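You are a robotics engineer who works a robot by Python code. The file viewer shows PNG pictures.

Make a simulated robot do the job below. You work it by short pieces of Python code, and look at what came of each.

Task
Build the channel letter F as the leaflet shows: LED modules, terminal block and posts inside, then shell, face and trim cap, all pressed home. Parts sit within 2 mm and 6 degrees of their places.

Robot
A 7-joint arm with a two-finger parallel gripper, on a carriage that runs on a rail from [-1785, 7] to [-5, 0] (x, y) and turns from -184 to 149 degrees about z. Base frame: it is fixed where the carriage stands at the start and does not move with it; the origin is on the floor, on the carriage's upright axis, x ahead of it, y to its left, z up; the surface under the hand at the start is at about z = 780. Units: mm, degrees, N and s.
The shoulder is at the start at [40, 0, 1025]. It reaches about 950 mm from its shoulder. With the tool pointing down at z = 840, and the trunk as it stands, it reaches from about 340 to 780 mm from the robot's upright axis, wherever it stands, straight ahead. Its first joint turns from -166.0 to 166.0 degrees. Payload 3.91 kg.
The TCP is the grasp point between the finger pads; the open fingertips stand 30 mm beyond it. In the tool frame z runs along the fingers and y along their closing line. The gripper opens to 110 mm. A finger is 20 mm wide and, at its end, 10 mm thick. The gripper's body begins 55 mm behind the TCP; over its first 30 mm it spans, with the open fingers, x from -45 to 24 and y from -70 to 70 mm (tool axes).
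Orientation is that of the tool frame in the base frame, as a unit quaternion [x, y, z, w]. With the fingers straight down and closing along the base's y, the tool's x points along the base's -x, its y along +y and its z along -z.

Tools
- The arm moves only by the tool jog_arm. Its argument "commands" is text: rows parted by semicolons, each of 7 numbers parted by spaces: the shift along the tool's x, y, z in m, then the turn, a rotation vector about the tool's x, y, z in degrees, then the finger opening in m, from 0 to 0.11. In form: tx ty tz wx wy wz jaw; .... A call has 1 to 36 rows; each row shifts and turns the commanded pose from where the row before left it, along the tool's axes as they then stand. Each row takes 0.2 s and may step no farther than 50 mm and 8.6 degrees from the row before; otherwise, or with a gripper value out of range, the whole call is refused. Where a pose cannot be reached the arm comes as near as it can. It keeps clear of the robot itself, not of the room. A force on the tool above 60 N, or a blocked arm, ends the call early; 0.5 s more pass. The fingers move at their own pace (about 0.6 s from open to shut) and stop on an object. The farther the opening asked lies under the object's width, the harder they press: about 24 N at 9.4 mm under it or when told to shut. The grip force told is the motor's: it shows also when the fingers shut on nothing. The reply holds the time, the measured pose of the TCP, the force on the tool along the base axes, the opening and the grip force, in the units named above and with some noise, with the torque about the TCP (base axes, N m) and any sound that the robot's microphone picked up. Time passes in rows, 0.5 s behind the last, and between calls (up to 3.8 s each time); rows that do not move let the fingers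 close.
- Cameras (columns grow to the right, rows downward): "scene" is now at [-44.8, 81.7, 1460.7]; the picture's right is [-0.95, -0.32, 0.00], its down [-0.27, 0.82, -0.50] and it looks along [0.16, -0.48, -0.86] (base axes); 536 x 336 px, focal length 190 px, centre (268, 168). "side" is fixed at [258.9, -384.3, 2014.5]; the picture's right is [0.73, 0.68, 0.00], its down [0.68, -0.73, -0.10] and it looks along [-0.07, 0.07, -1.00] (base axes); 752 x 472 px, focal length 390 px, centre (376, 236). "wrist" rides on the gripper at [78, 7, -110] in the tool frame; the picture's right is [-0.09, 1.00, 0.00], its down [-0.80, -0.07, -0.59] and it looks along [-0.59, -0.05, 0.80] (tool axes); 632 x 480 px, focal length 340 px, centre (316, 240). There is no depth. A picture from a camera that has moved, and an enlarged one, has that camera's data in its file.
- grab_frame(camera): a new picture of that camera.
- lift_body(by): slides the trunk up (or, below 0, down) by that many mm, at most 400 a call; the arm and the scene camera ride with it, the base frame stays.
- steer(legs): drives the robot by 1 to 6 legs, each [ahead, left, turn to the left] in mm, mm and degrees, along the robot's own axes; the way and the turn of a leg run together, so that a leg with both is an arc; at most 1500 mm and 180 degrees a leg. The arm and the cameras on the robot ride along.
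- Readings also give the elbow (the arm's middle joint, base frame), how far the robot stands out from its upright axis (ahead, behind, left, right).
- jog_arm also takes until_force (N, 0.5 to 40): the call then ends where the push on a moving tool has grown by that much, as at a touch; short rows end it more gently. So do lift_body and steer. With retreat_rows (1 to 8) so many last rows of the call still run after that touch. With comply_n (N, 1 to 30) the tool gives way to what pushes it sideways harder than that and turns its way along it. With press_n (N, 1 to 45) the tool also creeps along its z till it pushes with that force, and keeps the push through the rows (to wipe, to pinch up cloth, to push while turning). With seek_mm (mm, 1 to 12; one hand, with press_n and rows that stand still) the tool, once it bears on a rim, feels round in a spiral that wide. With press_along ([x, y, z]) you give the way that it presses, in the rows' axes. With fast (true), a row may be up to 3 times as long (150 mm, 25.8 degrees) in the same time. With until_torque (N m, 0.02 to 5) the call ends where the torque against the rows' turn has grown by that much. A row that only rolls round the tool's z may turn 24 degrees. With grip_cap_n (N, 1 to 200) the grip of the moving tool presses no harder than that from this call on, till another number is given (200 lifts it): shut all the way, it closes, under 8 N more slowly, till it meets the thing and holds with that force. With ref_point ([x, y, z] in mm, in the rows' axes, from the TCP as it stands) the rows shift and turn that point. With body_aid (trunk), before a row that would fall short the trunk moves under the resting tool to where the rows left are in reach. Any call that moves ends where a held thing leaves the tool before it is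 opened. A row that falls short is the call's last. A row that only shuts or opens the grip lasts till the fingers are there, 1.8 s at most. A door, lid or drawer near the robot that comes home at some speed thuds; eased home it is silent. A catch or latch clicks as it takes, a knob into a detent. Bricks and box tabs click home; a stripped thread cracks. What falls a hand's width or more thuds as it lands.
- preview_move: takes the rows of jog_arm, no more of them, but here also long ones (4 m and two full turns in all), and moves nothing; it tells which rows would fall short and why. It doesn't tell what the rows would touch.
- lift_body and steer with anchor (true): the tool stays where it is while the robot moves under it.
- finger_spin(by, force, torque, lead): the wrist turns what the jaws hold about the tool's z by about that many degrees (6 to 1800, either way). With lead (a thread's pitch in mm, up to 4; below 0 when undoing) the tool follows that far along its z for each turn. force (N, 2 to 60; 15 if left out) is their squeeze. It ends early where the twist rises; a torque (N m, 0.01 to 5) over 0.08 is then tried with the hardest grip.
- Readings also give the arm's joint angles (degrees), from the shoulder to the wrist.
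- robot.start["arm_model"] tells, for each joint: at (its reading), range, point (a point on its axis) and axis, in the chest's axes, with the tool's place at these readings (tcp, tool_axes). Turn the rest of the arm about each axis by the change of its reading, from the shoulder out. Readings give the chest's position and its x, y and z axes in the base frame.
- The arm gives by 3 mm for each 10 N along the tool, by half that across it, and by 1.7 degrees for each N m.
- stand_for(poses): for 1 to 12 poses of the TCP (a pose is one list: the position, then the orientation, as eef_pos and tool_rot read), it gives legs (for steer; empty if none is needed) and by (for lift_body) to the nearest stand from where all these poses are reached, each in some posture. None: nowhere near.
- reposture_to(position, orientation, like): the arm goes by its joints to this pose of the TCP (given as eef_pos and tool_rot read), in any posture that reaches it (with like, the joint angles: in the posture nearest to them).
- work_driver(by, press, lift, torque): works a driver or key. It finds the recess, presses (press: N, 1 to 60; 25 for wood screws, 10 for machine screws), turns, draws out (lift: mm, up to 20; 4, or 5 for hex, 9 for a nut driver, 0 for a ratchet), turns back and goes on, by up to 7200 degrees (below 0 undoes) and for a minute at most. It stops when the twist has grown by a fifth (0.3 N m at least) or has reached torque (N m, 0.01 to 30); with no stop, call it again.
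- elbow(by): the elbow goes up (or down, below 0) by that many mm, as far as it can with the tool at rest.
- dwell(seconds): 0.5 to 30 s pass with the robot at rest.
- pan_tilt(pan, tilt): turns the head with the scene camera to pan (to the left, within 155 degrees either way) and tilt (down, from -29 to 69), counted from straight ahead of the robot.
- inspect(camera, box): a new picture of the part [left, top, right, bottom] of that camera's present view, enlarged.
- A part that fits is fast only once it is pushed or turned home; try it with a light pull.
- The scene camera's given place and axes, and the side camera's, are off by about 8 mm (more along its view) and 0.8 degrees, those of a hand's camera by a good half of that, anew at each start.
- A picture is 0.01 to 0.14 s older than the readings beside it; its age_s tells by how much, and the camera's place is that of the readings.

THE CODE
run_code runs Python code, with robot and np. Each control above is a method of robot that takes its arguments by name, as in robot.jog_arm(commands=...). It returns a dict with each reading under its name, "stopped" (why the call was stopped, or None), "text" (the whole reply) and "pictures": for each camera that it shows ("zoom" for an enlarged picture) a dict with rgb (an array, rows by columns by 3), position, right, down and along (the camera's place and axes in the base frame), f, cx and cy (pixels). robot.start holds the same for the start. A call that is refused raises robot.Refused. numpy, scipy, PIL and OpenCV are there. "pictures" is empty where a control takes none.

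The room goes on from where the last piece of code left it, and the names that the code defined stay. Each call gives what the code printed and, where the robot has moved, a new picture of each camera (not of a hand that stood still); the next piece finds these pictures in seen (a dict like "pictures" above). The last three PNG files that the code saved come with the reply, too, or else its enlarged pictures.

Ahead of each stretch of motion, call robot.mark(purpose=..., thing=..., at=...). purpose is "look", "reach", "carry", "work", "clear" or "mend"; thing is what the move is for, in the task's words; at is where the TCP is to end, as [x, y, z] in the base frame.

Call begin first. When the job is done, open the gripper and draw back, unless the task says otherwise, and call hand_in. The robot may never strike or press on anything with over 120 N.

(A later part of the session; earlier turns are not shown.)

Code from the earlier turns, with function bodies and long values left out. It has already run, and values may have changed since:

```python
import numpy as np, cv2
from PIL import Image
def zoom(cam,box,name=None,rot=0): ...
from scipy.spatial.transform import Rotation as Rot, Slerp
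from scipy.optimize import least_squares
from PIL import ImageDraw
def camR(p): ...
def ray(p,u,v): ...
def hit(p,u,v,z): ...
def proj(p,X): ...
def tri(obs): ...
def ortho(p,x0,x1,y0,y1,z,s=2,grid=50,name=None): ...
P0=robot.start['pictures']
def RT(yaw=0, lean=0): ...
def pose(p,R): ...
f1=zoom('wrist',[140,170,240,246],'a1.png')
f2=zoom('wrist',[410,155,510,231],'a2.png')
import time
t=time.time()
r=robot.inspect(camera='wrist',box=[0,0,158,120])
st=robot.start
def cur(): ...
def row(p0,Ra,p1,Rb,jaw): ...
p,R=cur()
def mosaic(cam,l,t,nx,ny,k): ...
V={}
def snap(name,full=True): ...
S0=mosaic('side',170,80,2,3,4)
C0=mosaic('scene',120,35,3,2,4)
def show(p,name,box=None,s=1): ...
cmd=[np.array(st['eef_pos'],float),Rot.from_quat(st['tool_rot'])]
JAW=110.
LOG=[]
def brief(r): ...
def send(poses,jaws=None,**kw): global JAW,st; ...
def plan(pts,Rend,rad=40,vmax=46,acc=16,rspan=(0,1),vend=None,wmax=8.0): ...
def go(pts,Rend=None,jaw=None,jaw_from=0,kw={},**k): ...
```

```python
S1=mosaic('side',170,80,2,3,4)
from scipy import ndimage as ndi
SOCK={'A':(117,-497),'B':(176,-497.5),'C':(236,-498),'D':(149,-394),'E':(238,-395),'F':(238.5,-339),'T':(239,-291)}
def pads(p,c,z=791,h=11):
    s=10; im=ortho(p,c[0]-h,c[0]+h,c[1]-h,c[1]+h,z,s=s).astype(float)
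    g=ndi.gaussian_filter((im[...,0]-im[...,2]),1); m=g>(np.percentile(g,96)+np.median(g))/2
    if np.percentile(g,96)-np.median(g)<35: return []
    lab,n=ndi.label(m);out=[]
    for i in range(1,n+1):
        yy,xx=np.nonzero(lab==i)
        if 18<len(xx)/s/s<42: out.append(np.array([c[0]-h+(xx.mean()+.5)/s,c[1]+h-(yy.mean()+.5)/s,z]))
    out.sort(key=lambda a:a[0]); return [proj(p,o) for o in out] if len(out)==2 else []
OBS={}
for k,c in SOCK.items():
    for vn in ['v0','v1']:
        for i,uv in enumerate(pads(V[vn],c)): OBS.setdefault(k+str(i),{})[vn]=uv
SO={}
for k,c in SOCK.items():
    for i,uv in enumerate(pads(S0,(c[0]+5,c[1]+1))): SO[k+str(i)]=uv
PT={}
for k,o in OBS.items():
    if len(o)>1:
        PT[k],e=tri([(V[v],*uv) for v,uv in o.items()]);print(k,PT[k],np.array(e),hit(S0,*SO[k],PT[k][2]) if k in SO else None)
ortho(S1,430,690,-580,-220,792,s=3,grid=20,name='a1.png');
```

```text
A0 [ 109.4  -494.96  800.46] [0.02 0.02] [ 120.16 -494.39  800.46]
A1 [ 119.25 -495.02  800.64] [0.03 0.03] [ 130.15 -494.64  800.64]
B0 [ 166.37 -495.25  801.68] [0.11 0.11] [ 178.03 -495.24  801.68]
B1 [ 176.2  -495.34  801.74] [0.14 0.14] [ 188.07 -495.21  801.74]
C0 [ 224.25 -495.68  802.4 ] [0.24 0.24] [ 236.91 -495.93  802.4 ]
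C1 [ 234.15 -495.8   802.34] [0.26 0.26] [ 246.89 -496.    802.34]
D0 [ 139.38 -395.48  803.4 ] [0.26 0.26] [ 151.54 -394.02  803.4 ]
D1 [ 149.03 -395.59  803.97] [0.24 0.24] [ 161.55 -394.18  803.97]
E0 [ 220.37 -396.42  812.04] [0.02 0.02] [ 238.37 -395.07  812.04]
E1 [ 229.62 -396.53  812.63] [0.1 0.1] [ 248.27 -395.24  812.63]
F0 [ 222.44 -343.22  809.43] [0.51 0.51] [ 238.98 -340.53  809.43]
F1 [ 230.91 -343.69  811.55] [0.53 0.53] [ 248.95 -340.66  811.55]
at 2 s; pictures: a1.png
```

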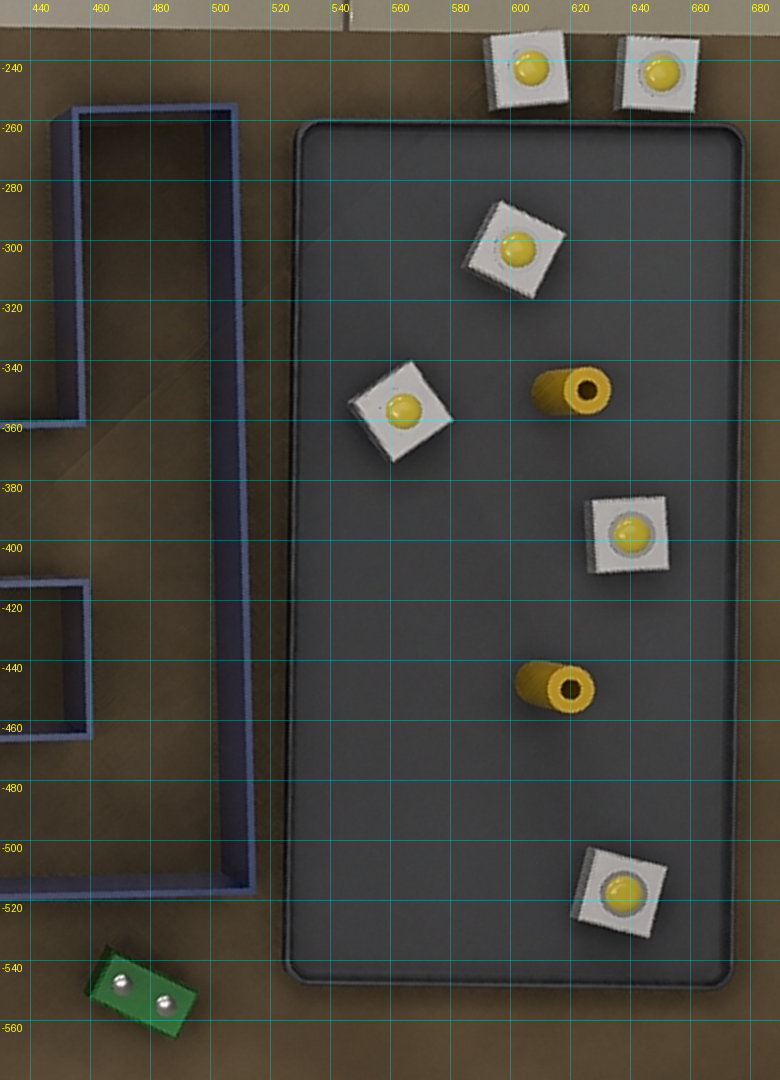

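```python
go([[490,-365,945]],RT(14))
snap('v2')
show(V['v2'],'a1.png',box=(300,0,2200,1250),s=0.65)
```

```text
t 4.5 pos [489.3, -364.9, 945.5] d [-0.7  0.1  0.5] drot [-0.26  0.2  -0.11] F [-0.4, -0.1, -0.2] T [0.01, -0.02, -0.01] open 110.1 gf 0.1 stop None
    ["joints allow a turn about the tool's z of: [260.0, -160.0]"]
at 4 s; pictures: scene, wrist, side, a1.png
```

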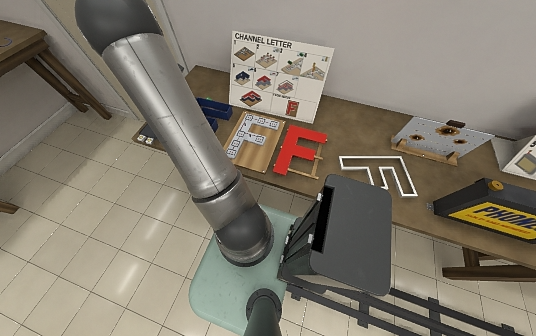

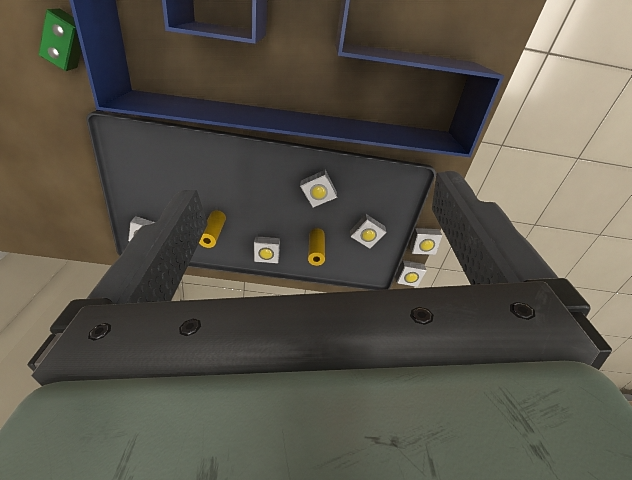

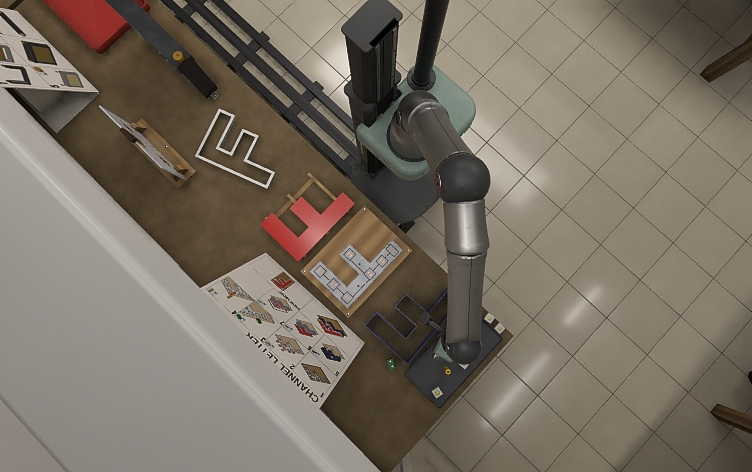

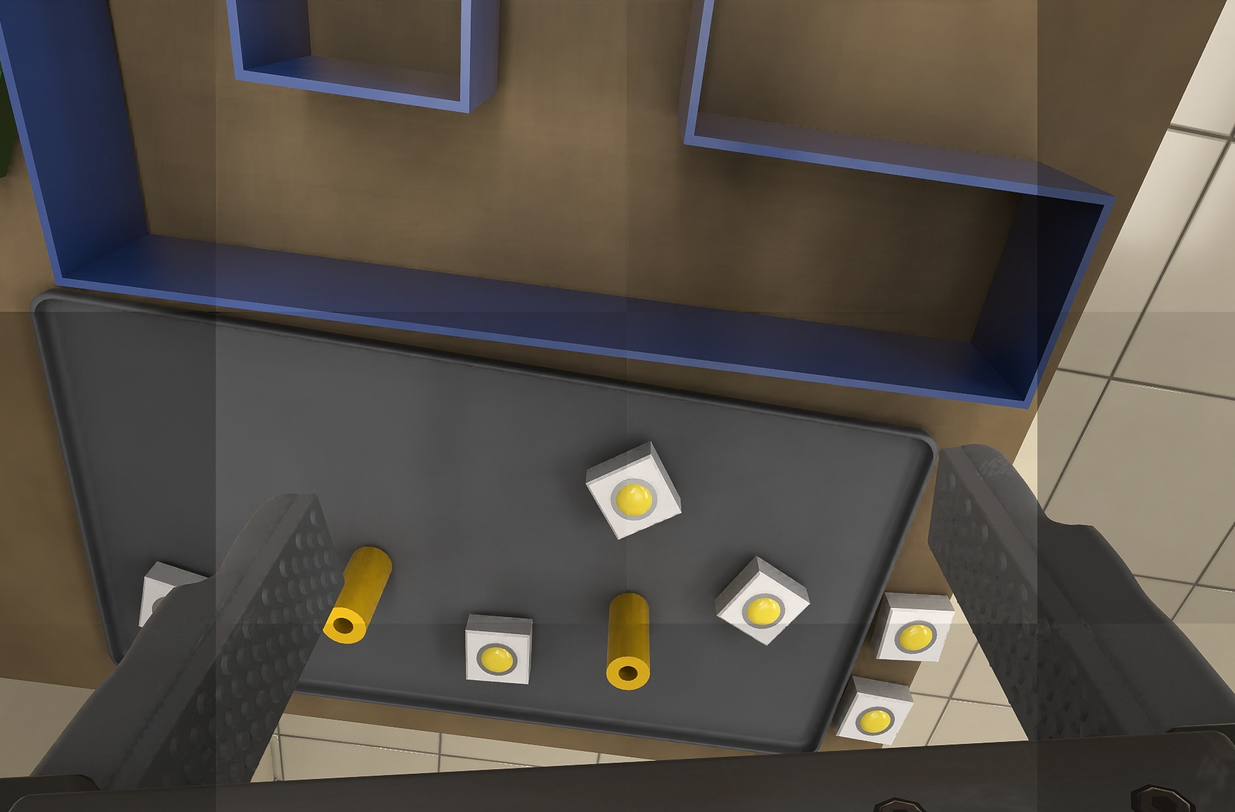

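```python
C2=mosaic('scene',120,35,3,2,4)
def gray(p):
    if 'g' not in p: p['g']=cv2.GaussianBlur(p['rgb'].astype(np.float32),(0,0),0.8)
    return p['g']
def edgepts(p,a,b,srch=6,pol=0,n=24,t0=0.12,t1=0.88,wt=(1/3,1/3,1/3),minc=3):
    # a,b in picture; pol=+1: brighter on left-hand normal side; 0: any colour change
    a,b=np.array(a,float),np.array(b,float);d=(b-a)/np.linalg.norm(b-a);nn=np.array([d[1],-d[0]])
    s=np.arange(-srch,srch+.01,.25);T=np.linspace(t0,t1,n)
    C=a+T[:,None]*(b-a);G=0
    for o in (-1.5,0,1.5):
        uv=(C[:,None,:]+o*d+s[None,:,None]*nn-0.5).astype(np.float32)
        G=G+cv2.remap(gray(p),uv[...,0],uv[...,1],cv2.INTER_LINEAR,borderMode=cv2.BORDER_REPLICATE)/3
    D=ndi.gaussian_filter1d(G,2.5,axis=1,order=1,mode='nearest')*4
    D=np.linalg.norm(D,axis=2)/1.7 if pol==0 else pol*(D@np.array(wt))
    out=[];H,W=p['rgb'].shape[:2]
    for c,dd in zip(C,D):
        i=dd.argmax()
        if 0<i<len(s)-1 and dd[i]>minc and 3<c[0]<W-3 and 3<c[1]<H-3:
            off=.5*(dd[i-1]-dd[i+1])/(dd[i-1]-2*dd[i]+dd[i+1]-1e-9);out.append(c+(s[i]+.25*off)*nn)
    return np.array(out).reshape(-1,2)
def fitline(P,tol=0.7):
    best=None;n=len(P)
    for i in range(n):
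        for j in range(i+1,n):
            d=P[j]-P[i];nn=np.array([d[1],-d[0]])/np.linalg.norm(d);m=np.abs((P-P[i])@nn)<tol
            if best is None or m.sum()>best.sum():best=m
    Q=P[best];c=Q.mean(0);nn=np.linalg.svd(Q-c)[2][1];return np.r_[nn,-nn@c],Q
def quad(p,uv,pol=1,**k):
    uv=np.array(uv);c=uv.mean(0);Ls=[];cnt=[]
    for i in range(len(uv)):
        a,b=uv[i],uv[(i+1)%len(uv)];d=b-a;sg=np.sign(np.array([d[1],-d[0]])@(c-a))
        l,Q=fitline(edgepts(p,a,b,pol=pol*sg,**k));Ls.append(l);cnt.append(len(Q))
    X=[np.cross(Ls[i-1],Ls[i]) for i in range(len(uv))]
    return np.array([x[:2]/x[2] for x in X]),cnt
def rect(x,y,yaw,z,w=24,h=None):
    h=h or w;c,s=np.cos(np.radians(yaw)),np.sin(np.radians(yaw))
    return np.array([[x+c*a-s*b,y+s*a+c*b,z] for a,b in [(-w/2,-h/2),(w/2,-h/2),(w/2,h/2),(-w/2,h/2)]])
def rectfit(X):
    c=X.mean(0);ex=(X[1]-X[0]+X[2]-X[3])/2;ey=(X[3]-X[0]+X[2]-X[1])/2
    return np.array([c[0],c[1],np.degrees(np.arctan2(ex[1]-ey[0],ex[0]+ey[1])),c[2],np.linalg.norm(ex),np.linalg.norm(ey)])
def findmod(p,x,y,yaw,z,h=18):
    s=5;im=ortho(p,x-h,x+h,y-h,y+h,z+1,s=s).astype(float)
    m=(im[...,1]-im[...,2]>60)&(im[...,1]>0.8*im[...,0])&(im[...,1]>110);m=ndi.binary_fill_holes(m);lab,n=ndi.label(m)
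    i=1+np.argmax([(lab==i).sum() for i in range(1,n+1)]);yy,xx=np.nonzero(lab==i)
    x,y=x-h+(xx.mean()+.5)/s,y+h-(yy.mean()+.5)/s
    pm=p['f']/np.linalg.norm(np.array([x,y,z])-p['position'])
    uv,cnt=quad(p,proj(p,rect(x,y,yaw,z)),srch=max(3,1.8*pm));uv,cnt=quad(p,uv,srch=3)
    return uv,cnt
MS={'m1':(564,-357,34),'m2':(602,-303,-26),'m3':(640,-398,2),'m4':(637,-518,-13),'m5':(606,-243,5),'m6':(650,-244,-4)}
for k,(x,y,a) in MS.items():
    uv,cnt=findmod(S1,x,y,a,794);print(k,'side',rectfit(np.array([hit(S1,*q,794) for q in uv])),cnt)
    for i in range(4): SO[k+'_%d'%i]=uv[i]
    if k!='m4':
        uv,cnt=findmod(V['v2'],x-9,y,a,794);print(k,'v2  ',rectfit(np.array([hit(V['v2'],*q,794) for q in uv])),cnt)
        for i in range(4): OBS.setdefault(k+'_%d'%i,{})['v2']=uv[i]
for k,v in V.items():
    R=Rot.from_quat(v['rot']);print(k,R.inv().apply(v['position']-v['eef']),(R.inv()*Rot.from_matrix(camR(v))).as_rotvec(degrees=True))
```

```text
m1 side [ 563.68 -357.01   34.87  794.     23.94   24.21] [24, 24, 24, 24]
m1 v2   [ 550.34 -354.3    35.15  794.     23.92   23.81] [24, 24, 24, 24]
m2 side [ 601.67 -303.31  -27.01  794.     23.96   23.99] [24, 24, 24, 24]
m2 v2   [ 587.65 -301.    -26.73  794.     23.72   23.96] [24, 24, 24, 24]
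m3 side [ 639.66 -398.16    3.13  794.     24.1    23.96] [24, 24, 24, 24]
m3 v2   [ 625.09 -394.45    3.47  794.     23.88   23.84] [24, 24, 24, 24]
m4 side [ 636.9  -517.6   -14.58  794.     24.14   24.06] [24, 24, 24, 24]
m5 side [ 606.12 -243.2     5.44  794.     23.96   23.91] [24, 24, 24, 24]
m5 v2   [ 590.4  -242.91    5.71  794.     23.56   23.59] [24, 24, 24, 24]
m6 side [ 649.6  -244.99   -3.7   794.     23.97   23.75] [24, 24, 24, 24]
m6 v2   [ 632.91 -244.37   -3.77  794.     23.59   23.67] [24, 24, 24, 24]
v0 [  78.3    6.6 -110.5] [-27.54 -30.15  91.54]
v1 [  78.7    6.9 -110.8] [-27.53 -30.28  91.53]
v2 [  78.04    6.34 -108.78] [-27.61 -30.23  91.5 ]
at 4 s; pictures: 096_zoom.png, 097_zoom.png, 098_zoom.png
```

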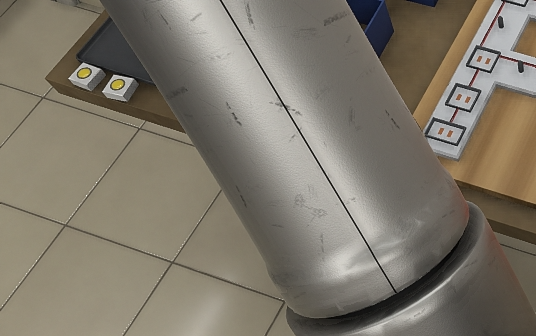

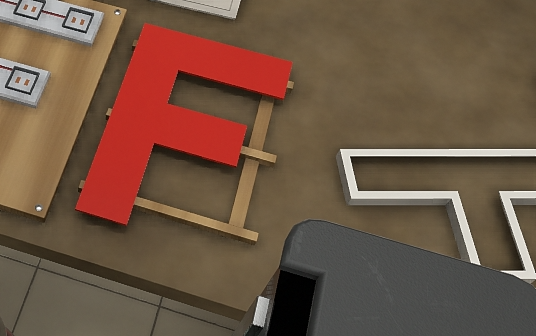

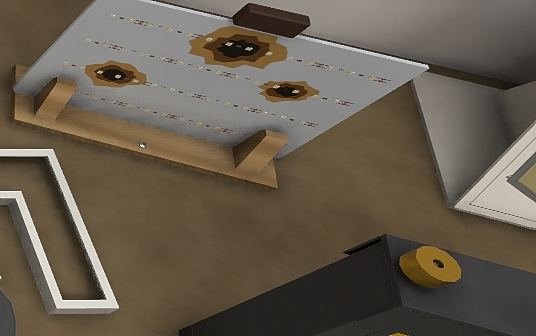

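```python
go([[552,-355,900],[552,-355,850]],RT(35),jaw=44,rspan=(0,.8))
snap('v3')
show(V['v3'],'a1.png',box=(300,0,2200,1250),s=0.6)
for k,(x,y,a,z) in {'m1':(551,-355,35,793),'m2':(588,-301,-27,793),'m3':(626,-394,3,793),'m5':(592,-242,5.5,790),'m6':(636,-243,-4,790)}.items():
    try:
        uv,cnt=findmod(V['v3'],x,y,a,z);print(k,rectfit(np.array([hit(V['v3'],*q,z) for q in uv])),cnt)
    except Exception as e: print(k,'no')
```

```text
t 6.1 pos [551.6, -354.8, 851.0] d [-0.4  0.2  1. ] drot [ 0.14 -0.07  0.02] F [0.7, 0.8, -0.5] T [0.03, 0.01, -0.01] open 43.3 gf 0.0 stop None
    ["joints allow a turn about the tool's z of: [280.0, -130.0]"]
m1 [ 551.7  -354.19   35.12  793.     24.06   24.01] [24, 24, 24, 24]
m2 [ 590.53 -301.05  -33.1   793.     21.3    24.76] [22, 24, 24, 10]
m3 no
m5 no
m6 no
at 6 s; pictures: scene, wrist, side, a1.png
```

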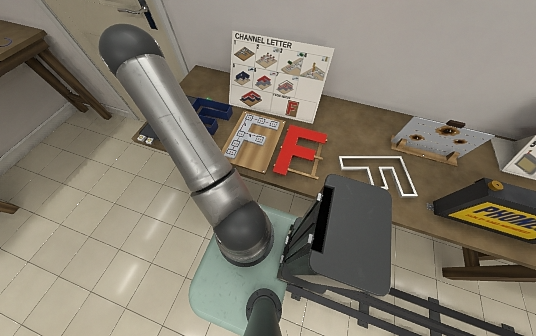

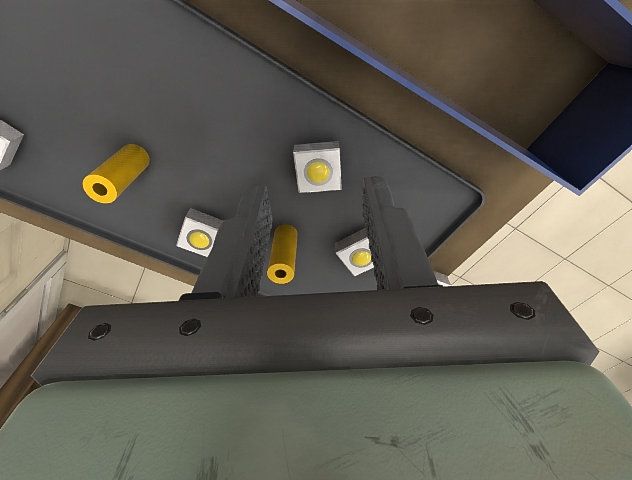

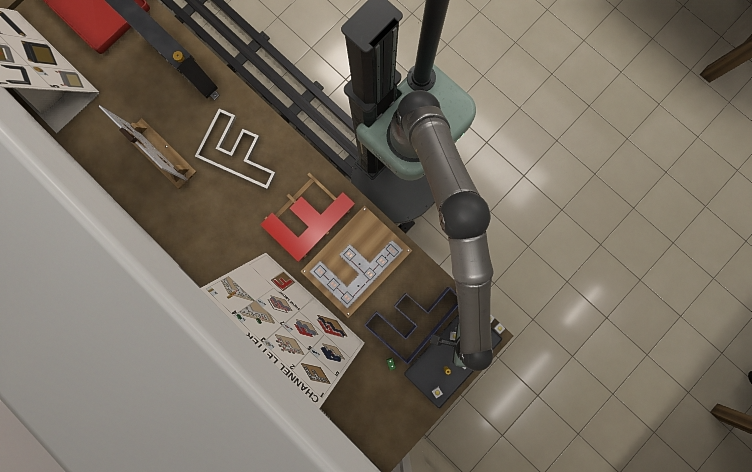

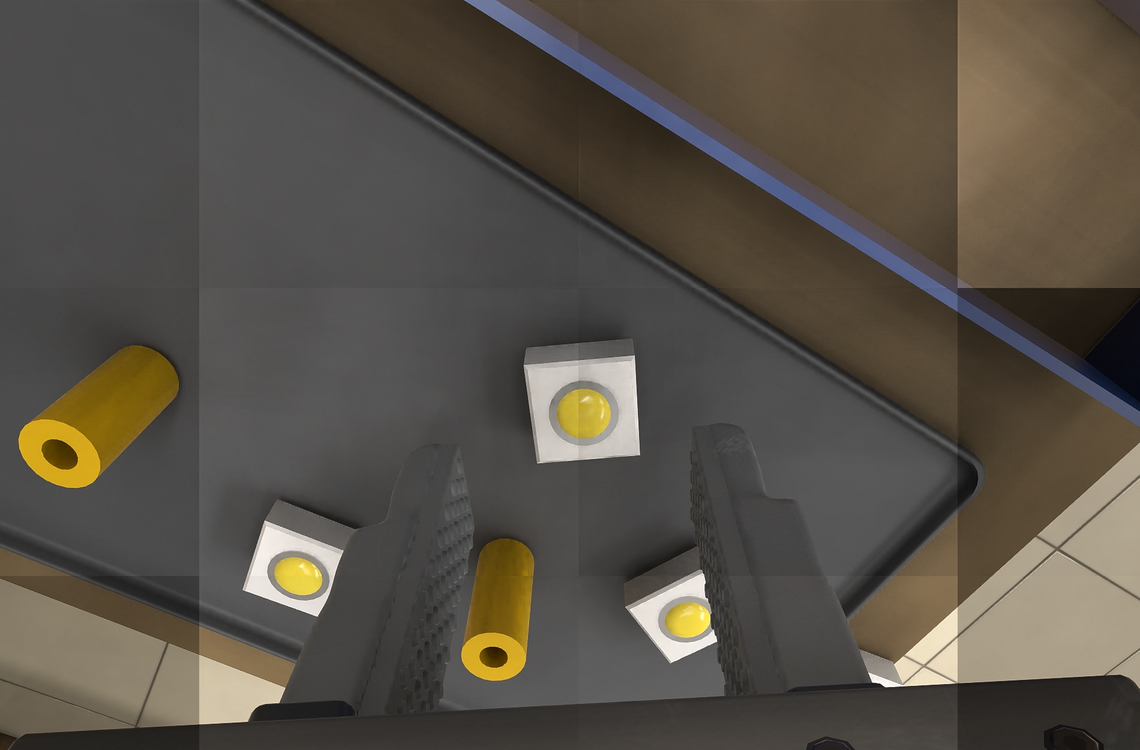

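```python
uv,cnt=findmod(V['v3'],551,-355,35,793)
for i in range(4): OBS['m1_%d'%i]['v3']=uv[i]
def circle(p,x,y,z,r,pol,srch=1.2,ang=(0,360),wt=(.5,.5,0)):
    # radial edge search in the rectified plane; pol=+1: brighter outside
    for it in range(3):
        A=np.radians(np.linspace(ang[0],ang[1],60,endpoint=False));s=np.arange(-srch,srch,.03)
        X=np.stack([x+(r+s)[None]*np.cos(A)[:,None],y+(r+s)[None]*np.sin(A)[:,None],np.full((60,len(s)),z)],-1)
        uv=(proj(p,X)-.5).astype(np.float32);G=cv2.remap(gray(p),uv[...,0],uv[...,1],cv2.INTER_LINEAR)@np.array(wt)
        D=pol*ndi.gaussian_filter1d(G,3,axis=1,order=1,mode='nearest');i=D.argmax(1);m=(i>0)&(i<len(s)-1)&(D.max(1)>0.15*np.median(D.max(1)));Q=X[np.arange(60),i][m]
        f=least_squares(lambda a:np.hypot(Q[:,0]-a[0],Q[:,1]-a[1])-a[2],[x,y,r],loss='cauchy',f_scale=.1);x,y,r=f.x;srch=max(.6,srch*.6)
    return np.array([x,y,z]),r,(np.abs(f.fun)<.15).sum()
for k,vn,u in [('p1','v2',(300+628/.65,673/.65)),('p2','v2',(300+343/.65,625/.65)),('p1','v3',(300+494/.6,656/.6)),('p2','v3',(300+60/.6,454/.6))]:
    X=hit(V[vn],*u,823);c,r,n=circle(V[vn],X[0],X[1],823,3.3,1);c2,r2,n2=circle(V[vn],c[0],c[1],823,7.5,-1);print(k,vn,c,r,n,c2,r2,n2);OBS.setdefault(k,{})[vn]=proj(V[vn],c)
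for k,xy in [('p1',(625.5,-350)),('p2',(620,-449.7))]:
    X=hit(S1,*proj(S1,[*xy,792]),823);c,r,n=circle(S1,X[0],X[1],823,3.3,1);SO[k]=proj(S1,c);print(k,c,r,n)
MNT_t=np.array([78.3,6.7,-110.0]);MNT_R=Rot.from_rotvec([-27.56,-30.22,91.52],degrees=True)
def corr(p,d):
    q=dict(p);R=camR(p);q['position']=np.array(p['position'])+R@d[:3];R=R@Rot.from_rotvec(d[3:],degrees=True).as_matrix()
    q['right'],q['down'],q['along']=R.T;return q
def toolcam(p,d):
    q=dict(p);q['position']=MNT_t;q['right'],q['down'],q['along']=MNT_R.as_matrix().T;return corr(q,d)
# fingertip edges (inner face, lower edge) in the start pictures
FL=fitline(edgepts(f1,(358,130),(426,338),srch=5))[1];FR=fitline(edgepts(f2,(168,118),(138,335),srch=5))[1]
def group(k):
    if k[0] in 'ABCDEFT' and len(k)==2: return 'plate'
    if k[:2] in('m1','m2','m3','m4'): return 'mtray'
    if k[:2] in('m5','m6'): return 'mtab'
    if k in('p1','p2'): return 'post'
    if ':' in k: return k.split(':')[0]
    return k
WD=np.zeros(6);SD=np.zeros(6);VD={}
def BA(use_f=True,sp=0.25,sr=0.05):
    global WD,SD,PT,VD,GZ
    keys=[k for k in OBS if len(OBS[k])+(k in SO)>=2];vs=sorted({v for k in keys for v in OBS[k]});gs=sorted({group(k) for k in keys})
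    X0=np.array([tri([(corr(V[v],WD),*uv) for v,uv in OBS[k].items()]+([(corr(S1,SD),*SO[k])] if k in SO else []))[0] for k in keys])
    gi=np.array([gs.index(group(k)) for k in keys]);nv=len(vs)
    idx={v:[i for i,k in enumerate(keys) if v in OBS[k]] for v in vs};ob={v:np.array([OBS[keys[i]][v] for i in idx[v]]) for v in vs}
    si=[i for i,k in enumerate(keys) if k in SO];so=np.array([SO[keys[i]] for i in si])
    def un(x): return x[:6],x[6:12],x[12:12+6*nv].reshape(-1,6),np.c_[x[12+6*nv+len(gs):].reshape(-1,2),x[12+6*nv:][gi]]
    def f(x,parts=False):
        wd,sd,vd,X=un(x);r=[wd/[3,3,4,.4,.4,.4],sd/[8,8,12,.8,.8,.8],(vd/([sp]*3+[sr]*3)).ravel()]
        r.append(np.concatenate([((proj(corr(V[v],wd+d),X[idx[v]])-ob[v])/0.4).ravel() for v,d in zip(vs,vd)]))
        r.append(((proj(corr(S1,sd),X[si])-so)/0.25).ravel())
        if use_f:
            rr=[]
            for ff,P,sg,cs in[(f1,FL,-1,[(357,126),(428,343)]),(f2,FR,1,[(169,110),(137,343)])]:
                tc=toolcam(ff,wd);rr+=[(hit(tc,*q,30)[1]-sg*55.05)/.4 for q in P[[0,-1]]]
                rr.append(np.mean([hit(tc,*q,30)[0] for q in cs])/.5)
            r.append(np.array(rr))
        return r if parts else np.concatenate(r)
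    x0=np.r_[WD,SD,np.zeros(6*nv),[X0[gi==g,2].mean() for g in range(len(gs))],X0[:,:2].ravel()]
    s=least_squares(f,x0);s=least_squares(f,s.x,loss='soft_l1',f_scale=2);WD,SD,vd,X=un(s.x);PT=dict(zip(keys,X));VD=dict(zip(vs,vd))
    sg=np.sqrt(np.diag(np.linalg.inv(s.jac.T@s.jac)));GZ=dict(zip(gs,s.x[12+6*nv:]))
    print('WD',WD,'+-',sg[:6],'tool',MNT_R.apply(WD[:3]));print('SD',SD);print('rms',[round(float(np.sqrt((r**2).mean())),2) for r in f(s.x,True)])
    print({g:(round(float(z),2),round(float(e),2)) for g,z,e in zip(gs,s.x[12+6*nv:],sg[12+6*nv:])})
BA(False);BA(True)
def W(v): return corr(V[v],WD+VD.get(v,0))
for m in ['m1','m2','m3','m5','m6']: print(m,rectfit(np.array([PT[m+'_%d'%i] for i in range(4)])))
for k in SOCK: 
    if k+'0' in PT: print(k,(PT[k+'0']+PT[k+'1'])/2,PT[k+'1']-PT[k+'0'])
print(PT['p1'],PT['p2'],VD)
X=np.array([PT['m1_%d'%i] for i in range(4)])
for h in (8,9,10): print(h,(proj(W('v3'),X[[0,3]]-[0,0,h])-[1120,520])*3)
show(V['v3'],'a1.png',box=(1120,520,1420,820),s=3)
```

```text
p1 v2 [ 601.31 -348.23  823.  ] 3.2331534067700556 60 [ 601.31 -348.23  823.  ] 7.396024791297359 58
p2 v2 [ 595.99 -443.2   823.  ] 3.21884922281989 60 [ 596.01 -443.2   823.  ] 7.363394388396007 46
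p1 v3 [ 602.23 -348.83  823.  ] 3.232174607305446 60 [ 602.21 -348.83  823.  ] 7.357659853974517 59
p2 v3 [ 596.8  -443.24  823.  ] 3.2156582378618594 60 [ 596.79 -443.24  823.  ] 7.275271168995573 60
p1 [ 616.52 -351.03  823.  ] 3.151703665087206 45
p2 [ 611.08 -448.21  823.  ] 3.1833076670145837 49
WD [ 2.27 -0.25 -0.64  0.13 -0.08 -0.61] +- [1.39 2.24 2.92 0.1  0.09 0.11] tool [ 0.38  2.31 -0.36]
SD [ 4.52 -6.35  4.79  0.08 -0.67 -0.61]
rms [0.71, 0.63, 0.57, 0.23, 0.55]
{'mtab': (788.47, 3.47), 'mtray': (792.38, 3.46), 'plate': (797.87, 3.48), 'post': (819.47, 3.45)}
WD [ 0.89 -0.72 -1.65  0.09 -0.1  -0.56] +- [0.33 0.38 0.6  0.09 0.08 0.09] tool [ 1.48  1.02 -0.9 ]
SD [ 1.64 -7.39  3.14  0.02 -0.6  -0.56]
rms [0.64, 0.58, 0.64, 0.24, 0.56, 0.18]
{'mtab': (788.76, 0.75), 'mtray': (792.62, 0.69), 'plate': (798.19, 0.77), 'post': (819.78, 0.65)}
m1 [ 549.98 -354.77   35.62  792.62   24.1    24.11]
m2 [ 587.07 -300.83  -26.25  792.62   23.94   24.03]
m3 [ 626.02 -394.89    3.96  792.62   24.09   24.08]
m5 [ 591.8  -240.51    6.19  788.76   24.01   23.98]
m6 [ 635.22 -241.76   -3.18  788.76   24.06   23.99]
A [ 113.52 -496.94  798.19] [ 9.99 -0.04  0.  ]
B [ 171.5  -497.13  798.19] [ 9.99 -0.01  0.  ]
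C [ 230.54 -497.3   798.19] [10.01 -0.01  0.  ]
D [ 143.7  -396.13  798.19] [ 9.99 -0.03  0.  ]
E [ 230.73 -396.3   798.19] [10.01 -0.03  0.  ]
F [ 230.82 -341.32  798.19] [10.   -0.01  0.  ]
T [ 230.93 -295.34  798.19] [10.02 -0.09  0.  ]
[ 603.17 -347.83  819.78] [ 598.9  -444.92  819.78] {'v0': array([-0.03,  0.  , -0.05, -0.  , -0.01, -0.01]), 'v1': array([ 0.11,  0.07,  0.11,  0.  ,  0.04, -0.01]), 'v2': array([-0.13,  0.25, -0.32, -0.04, -0.05,  0.01]), 'v3': array([ 0.11, -0.33,  0.24,  0.05,  0.02, -0.  ])}
8 [[167.92 196.45]
 [705.07 150.02]]
9 [[169.19 188.18]
 [703.99 141.9 ]]
10 [[170.46 179.99]
 [702.92 133.85]]
at 6 s; pictures: a1.png
```

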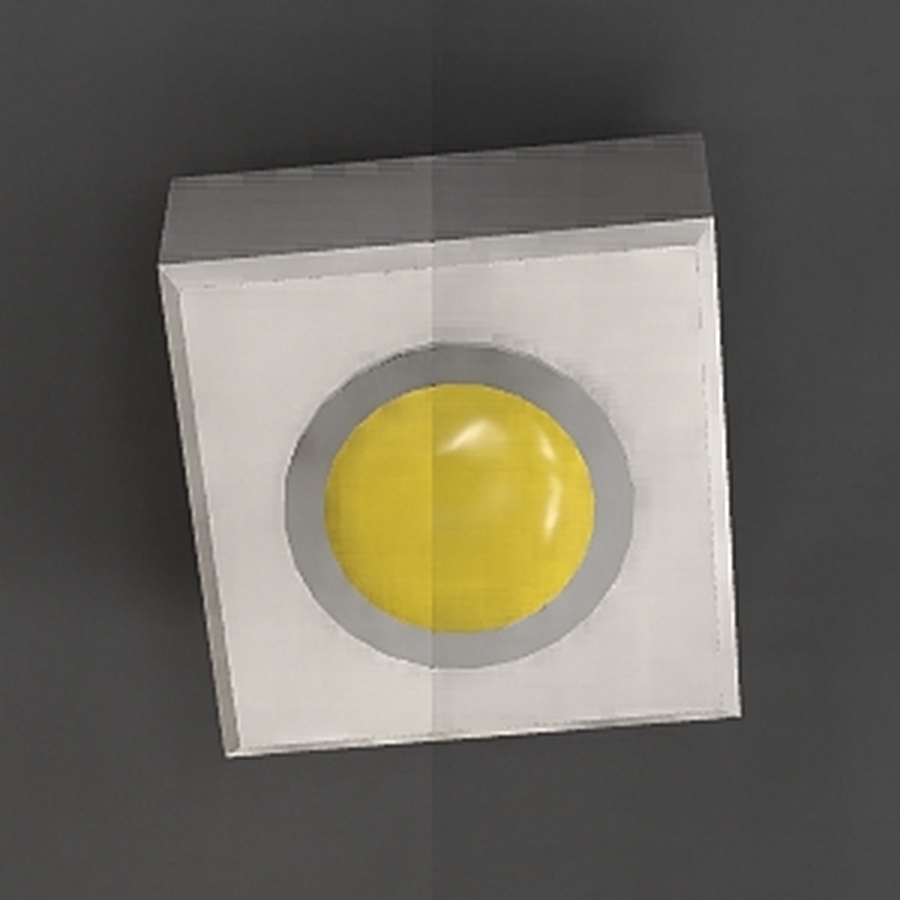

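```python
SK={k:(PT[k+'0']+PT[k+'1'])/2 for k in SOCK}
def overlay(p,polys,name,pad=30,s=None,cols=None,size=900):
    uv=[proj(p,np.array(P)) for P in polys];A=np.concatenate(uv);l,t=np.maximum(A.min(0)-pad,0).astype(int);r,b=(A.max(0)+pad).astype(int)
    I=Image.fromarray(p['rgb']).crop((l,t,r,b));s=s or size/max(I.size);I=I.resize((int(I.size[0]*s),int(I.size[1]*s)),Image.BICUBIC);d=ImageDraw.Draw(I)
    for i,U in enumerate(uv):
        U=(U-[l,t])*s;c=(cols or ['red','lime','cyan','yellow','magenta'])[i%len(cols or range(5))];d.line([tuple(u) for u in np.r_[U,U[:1]]],fill=c)
    if name: I.save(name)
    return I
for k in 'ABCDEF':
    for vn in ['v1','v0']:
        p=W(vn);z=SK[k][2]+3
        uv,cnt=quad(p,proj(p,rect(*SK[k][:2],0,z,29)),pol=-1,srch=5);X=np.array([hit(p,*q,z) for q in uv])-SK[k]
        print(k,vn,'x',(X[0,0]+X[3,0]).round(2)/2,(X[1,0]+X[2,0]).round(2)/2,'y',(X[0,1]+X[1,1]).round(2)/2,(X[2,1]+X[3,1]).round(2)/2,'slope',(SK[k]-p['position'])[:2]/(p['position'][2]-z))
z=SK['C'][2]
ortho(W('v1'),SK['C'][0]-20,SK['C'][0]+20,SK['C'][1]-20,SK['C'][1]+20,z,s=20,grid=0,name='a1.png');
```

```text
A v1 x -14.785 14.67 y -14.8 15.37 slope [ 0.1  -0.38]
A v0 x -15.47 14.755 y -14.765 15.035 slope [ 0.31 -0.18]
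B v1 x -15.335 14.785 y -14.82 15.45 slope [ 0.31 -0.38]
B v0 x -15.825 14.805 y -14.715 15.08 slope [ 0.44 -0.18]
C v1 x -13.6 14.935 y -14.865 15.515 slope [ 0.53 -0.38]
C v0 x -16.195 14.82 y -14.675 15.12 slope [ 0.58 -0.18]
D v1 x -15.11 14.715 y -14.63 14.64 slope [ 0.21 -0.02]
D v0 x -15.645 14.795 y -14.7 14.625 slope [0.38 0.05]
E v1 x -13.62 14.89 y -14.675 14.615 slope [ 0.53 -0.02]
E v0 x -16.16 14.835 y -14.7 14.605 slope [0.58 0.05]
F v1 x -13.605 14.88 y -15.07 14.685 slope [0.53 0.18]
F v0 x -16.17 14.86 y -15.145 14.655 slope [0.58 0.17]
at 6 s; pictures: a1.png
```

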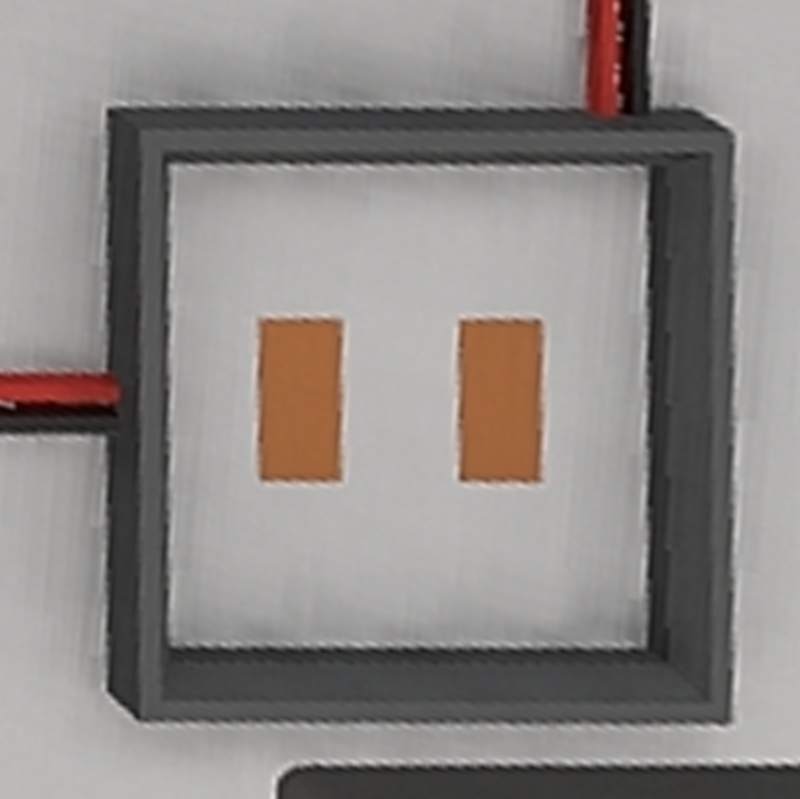

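```python
CAL=[(v['eef'],v['rot'],v['position'],camR(v)) for v in V.values()]
def tool(p=None):
    p=p or st['pictures']['wrist'];R=Rot.from_matrix(camR(p))*MNT_R.inv();return np.array(p['position'])-R.apply(MNT_t),R
def brief(r):
    global MNT_t,MNT_R
    s=''
    if 'wrist' in r['pictures']:
        w=r['pictures']['wrist'];CAL.append((np.array(r['eef_pos']),np.array(r['tool_rot']),w['position'],camR(w)))
        p,R=tool(w);s='dcam %s drot %s'%(p-cmd[0],(R*cmd[1].inv()).as_rotvec(degrees=True))
    print('t',r['time_s'],'pos',r['eef_pos'],s,'F',r['contact_force'],'T',r['wrist_torque'],'open',r['opening'],'gf',r['gripper_force'],'stop',r['stopped'])
    known=('time_s','eef_pos','tool_rot','contact_force','wrist_torque','opening','gripper_force','joint angles','elbow','trunk travel','robot x','stands out','chest','head pan','joints allow')
    ex=[l for l in r['text'].split('\n') if not l.startswith(known)]
    if ex: print('   ',ex)
def hold(jaw=None,n=1,**kw): return send([(cmd[0],cmd[1])]*n,JAW if jaw is None else jaw,**kw)
ps=plan([[550.2,-354.8,835],[550.2,-354.8,817]],RT(35.6),acc=10)
send(ps,34)
snap('v4',False)
uv,cnt=findmod(W('v4'),550,-355,35.6,792.6);X=np.array([hit(W('v4'),*q,792.6) for q in uv]);print(rectfit(X),cnt)
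p,R=tool();print(R.inv().apply(X.mean(0)-p))
show(V['v4'],'a1.png',box=(300,300,1000,850))
```

```text
t 7.2 pos [550.6, -354.2, 817.0]  F [0.4, 0.2, 1.0] T [0.0, 0.0, 0.0] open 33.5 gf 0.0 stop None
[ 549.31 -354.29   35.57  792.6    24.11   23.35] [24, 24, 24, 24]
Traceback (most recent call last):
  File "code15", line 20, in <module>
    p,R=tool();print(R.inv().apply(X.mean(0)-p))
        ~~~~^^
  File "code15", line 4, in tool
    p=p or st['pictures']['wrist'];R=Rot.from_matrix(camR(p))*MNT_R.inv();return np.array(p['position'])-R.apply(MNT_t),R
           ~~~~~~~~~~~~~~^^^^^^^^^
KeyError: 'wrist'
at 7 s; pictures: scene, wrist, side, 115_zoom.png, 116_zoom.png, 117_zoom.png
```

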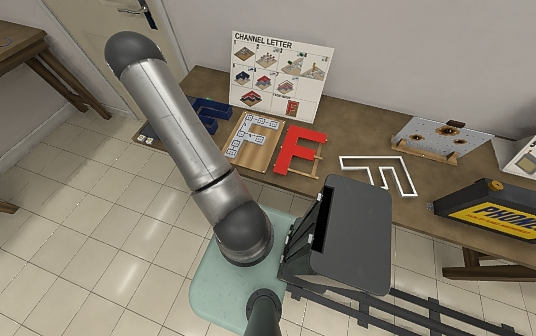

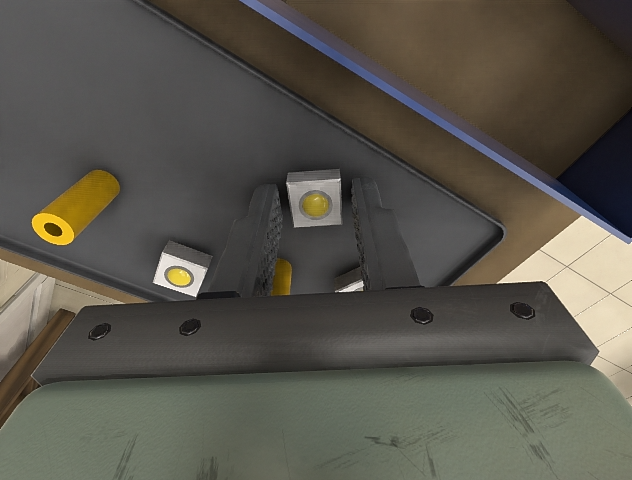

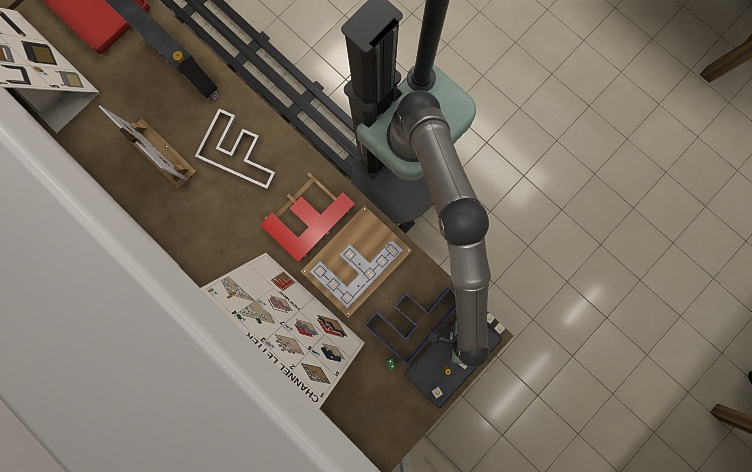

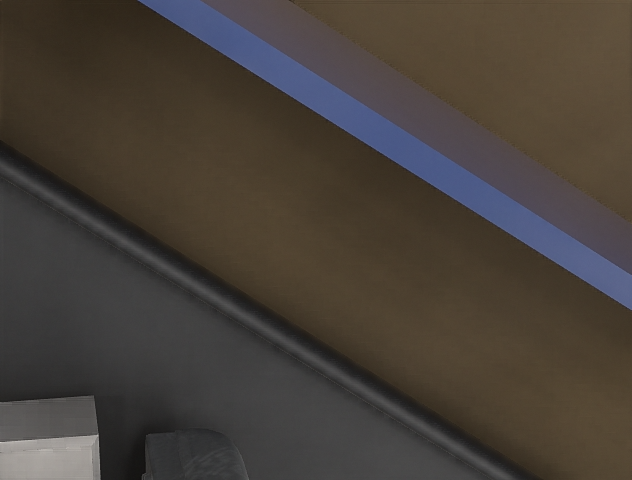

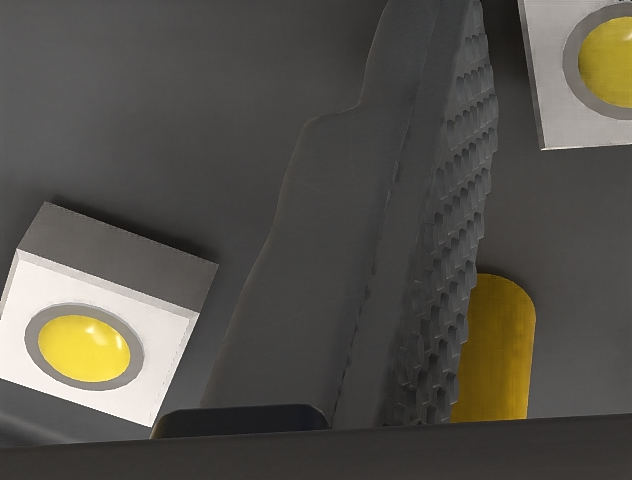

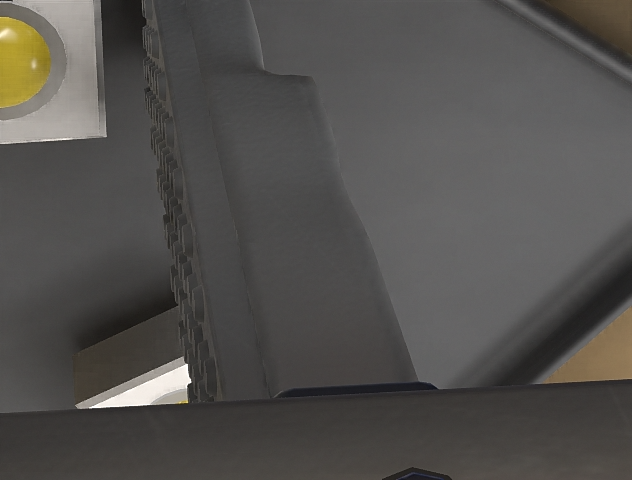

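```python
def mosaic(cam,l,t,nx,ny,k):
    W_,H={'wrist':(632,480),'side':(752,472),'scene':(536,336)}[cam]
    w,h=W_//k,H//k; out=np.zeros((H*ny,W_*nx,3),np.uint8)
    full=robot.grab_frame(camera=cam)['pictures'][cam]['rgb'].astype(float) if nx*ny>1 else None
    for j in range(ny):
        for i in range(nx):
            p=robot.inspect(camera=cam,box=[l+i*w,t+j*h,l+(i+1)*w,t+(j+1)*h])['pictures']['zoom'];im=p['rgb']
            if full is not None:
                g=full[t+j*h:t+(j+1)*h,l+i*w:l+(i+1)*w].mean((0,1))/im.mean((0,1));im=np.clip(im*g,0,255).astype(np.uint8)
            out[j*H:(j+1)*H,i*W_:(i+1)*W_]=im
            if i==0 and j==0: q=dict(p)
    q['rgb']=out; q['cam']=cam; return q
def tool(p=None):
    p=p or robot.grab_frame(camera='wrist')['pictures']['wrist'];R=Rot.from_matrix(camR(p))*MNT_R.inv();return np.array(p['position'])-R.apply(MNT_t),R
def brief(r):
    w=robot.grab_frame(camera='wrist')['pictures']['wrist'];CAL.append((np.array(r['eef_pos']),np.array(r['tool_rot']),w['position'],camR(w)))
    p,R=tool(w);s='cam %s d %s drot %s'%(p,p-cmd[0],(R*cmd[1].inv()).as_rotvec(degrees=True))
    print('t',r['time_s'],'pos',r['eef_pos'],s,'F',r['contact_force'],'T',r['wrist_torque'],'open',r['opening'],'gf',r['gripper_force'],'stop',r['stopped'])
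    known=('time_s','eef_pos','tool_rot','contact_force','wrist_torque','opening','gripper_force','joint angles','elbow','trunk travel','robot x','stands out','chest','head pan','joints allow')
    ex=[l for l in r['text'].split('\n') if not l.startswith(known)]
    if ex: print('   ',ex)
def inhand(v,X0=(0,0,24.4),lean=0):
    # module top centre in a level frame that rides with the tool; scale from its 24.1 mm width
    tc=toolcam(V[v],WD);Rl=RT(0,lean);q=dict(tc);q['position']=Rl.apply(tc['position'])
    for a in('right','down','along'): q[a]=Rl.apply(tc[a])
    c=Rl.apply(X0);z=c[2]
    uv,cnt=findmod(q,c[0],c[1],0,z)
    for it in range(3):
        f=rectfit(np.array([hit(q,*u,z) for u in uv]));z=q['position'][2]+(z-q['position'][2])*24.08/((f[4]+f[5])/2)
    return f,cnt
CAL.append((V['v4']['eef'],V['v4']['rot'],V['v4']['position'],camR(V['v4'])))
hold(0)
snap('g1',False);print(inhand('g1'))
show(V['g1'],'a1.png',box=(300,300,1000,850))
if 19<st['opening']<26:
    robot.mark(purpose='carry',thing='LED module',at=[143.7,-396.1,833])
    go([[550,-354.8,892],[143.7,-396.1,892],[143.7,-396.1,846]],RT(0),rad=35,rspan=(.08,.85))
    snap('v5');print(inhand('v5'));show(V['v5'],'a2.png',box=(300,200,2200,1250),s=0.6)
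```

```text
t 7.8 pos [550.6, -354.3, 817.2] cam [ 549.93 -354.48  817.78] d [-0.27  0.32  0.78] drot [ 0.19  0.04 -0.07] F [-1.3, -0.4, 0.7] T [-0.04, 0.03, -0.01] open 23.1 gf 23.7 stop None
    ['mean force: [-0.05, 0.16, 0.34]']
Traceback (most recent call last):
  File "code16", line 28, in inhand
    uv,cnt=findmod(q,c[0],c[1],0,z)
           ~~~~~~~^^^^^^^^^^^^^^^^^
  File "code11", line 48, in findmod
    uv,cnt=quad(p,proj(p,rect(x,y,yaw,z)),srch=max(3,1.8*pm));uv,cnt=quad(p,uv,srch=3)
           ~~~~^^^^^^^^^^^^^^^^^^^^^^^^^^^^^^^^^^^^^^^^^^^^^^
  File "code11", line 33, in quad
    l,Q=fitline(edgepts(p,a,b,pol=pol*sg,**k));Ls.append(l);cnt.append(len(Q))
        ~~~~~~~^^^^^^^^^^^^^^^^^^^^^^^^^^^^^^^
  File "code11", line 28, in fitline
    Q=P[best];c=Q.mean(0);nn=np.linalg.svd(Q-c)[2][1];return np.r_[nn,-nn@c],Q
                             ~~~~~~~~~~~~~~~~~~~~~^^^
IndexError: index 1 is out of bounds for axis 0 with size 1
at 8 s; pictures: scene, wrist, side, 123_zoom.png, 124_zoom.png, 125_zoom.png
```

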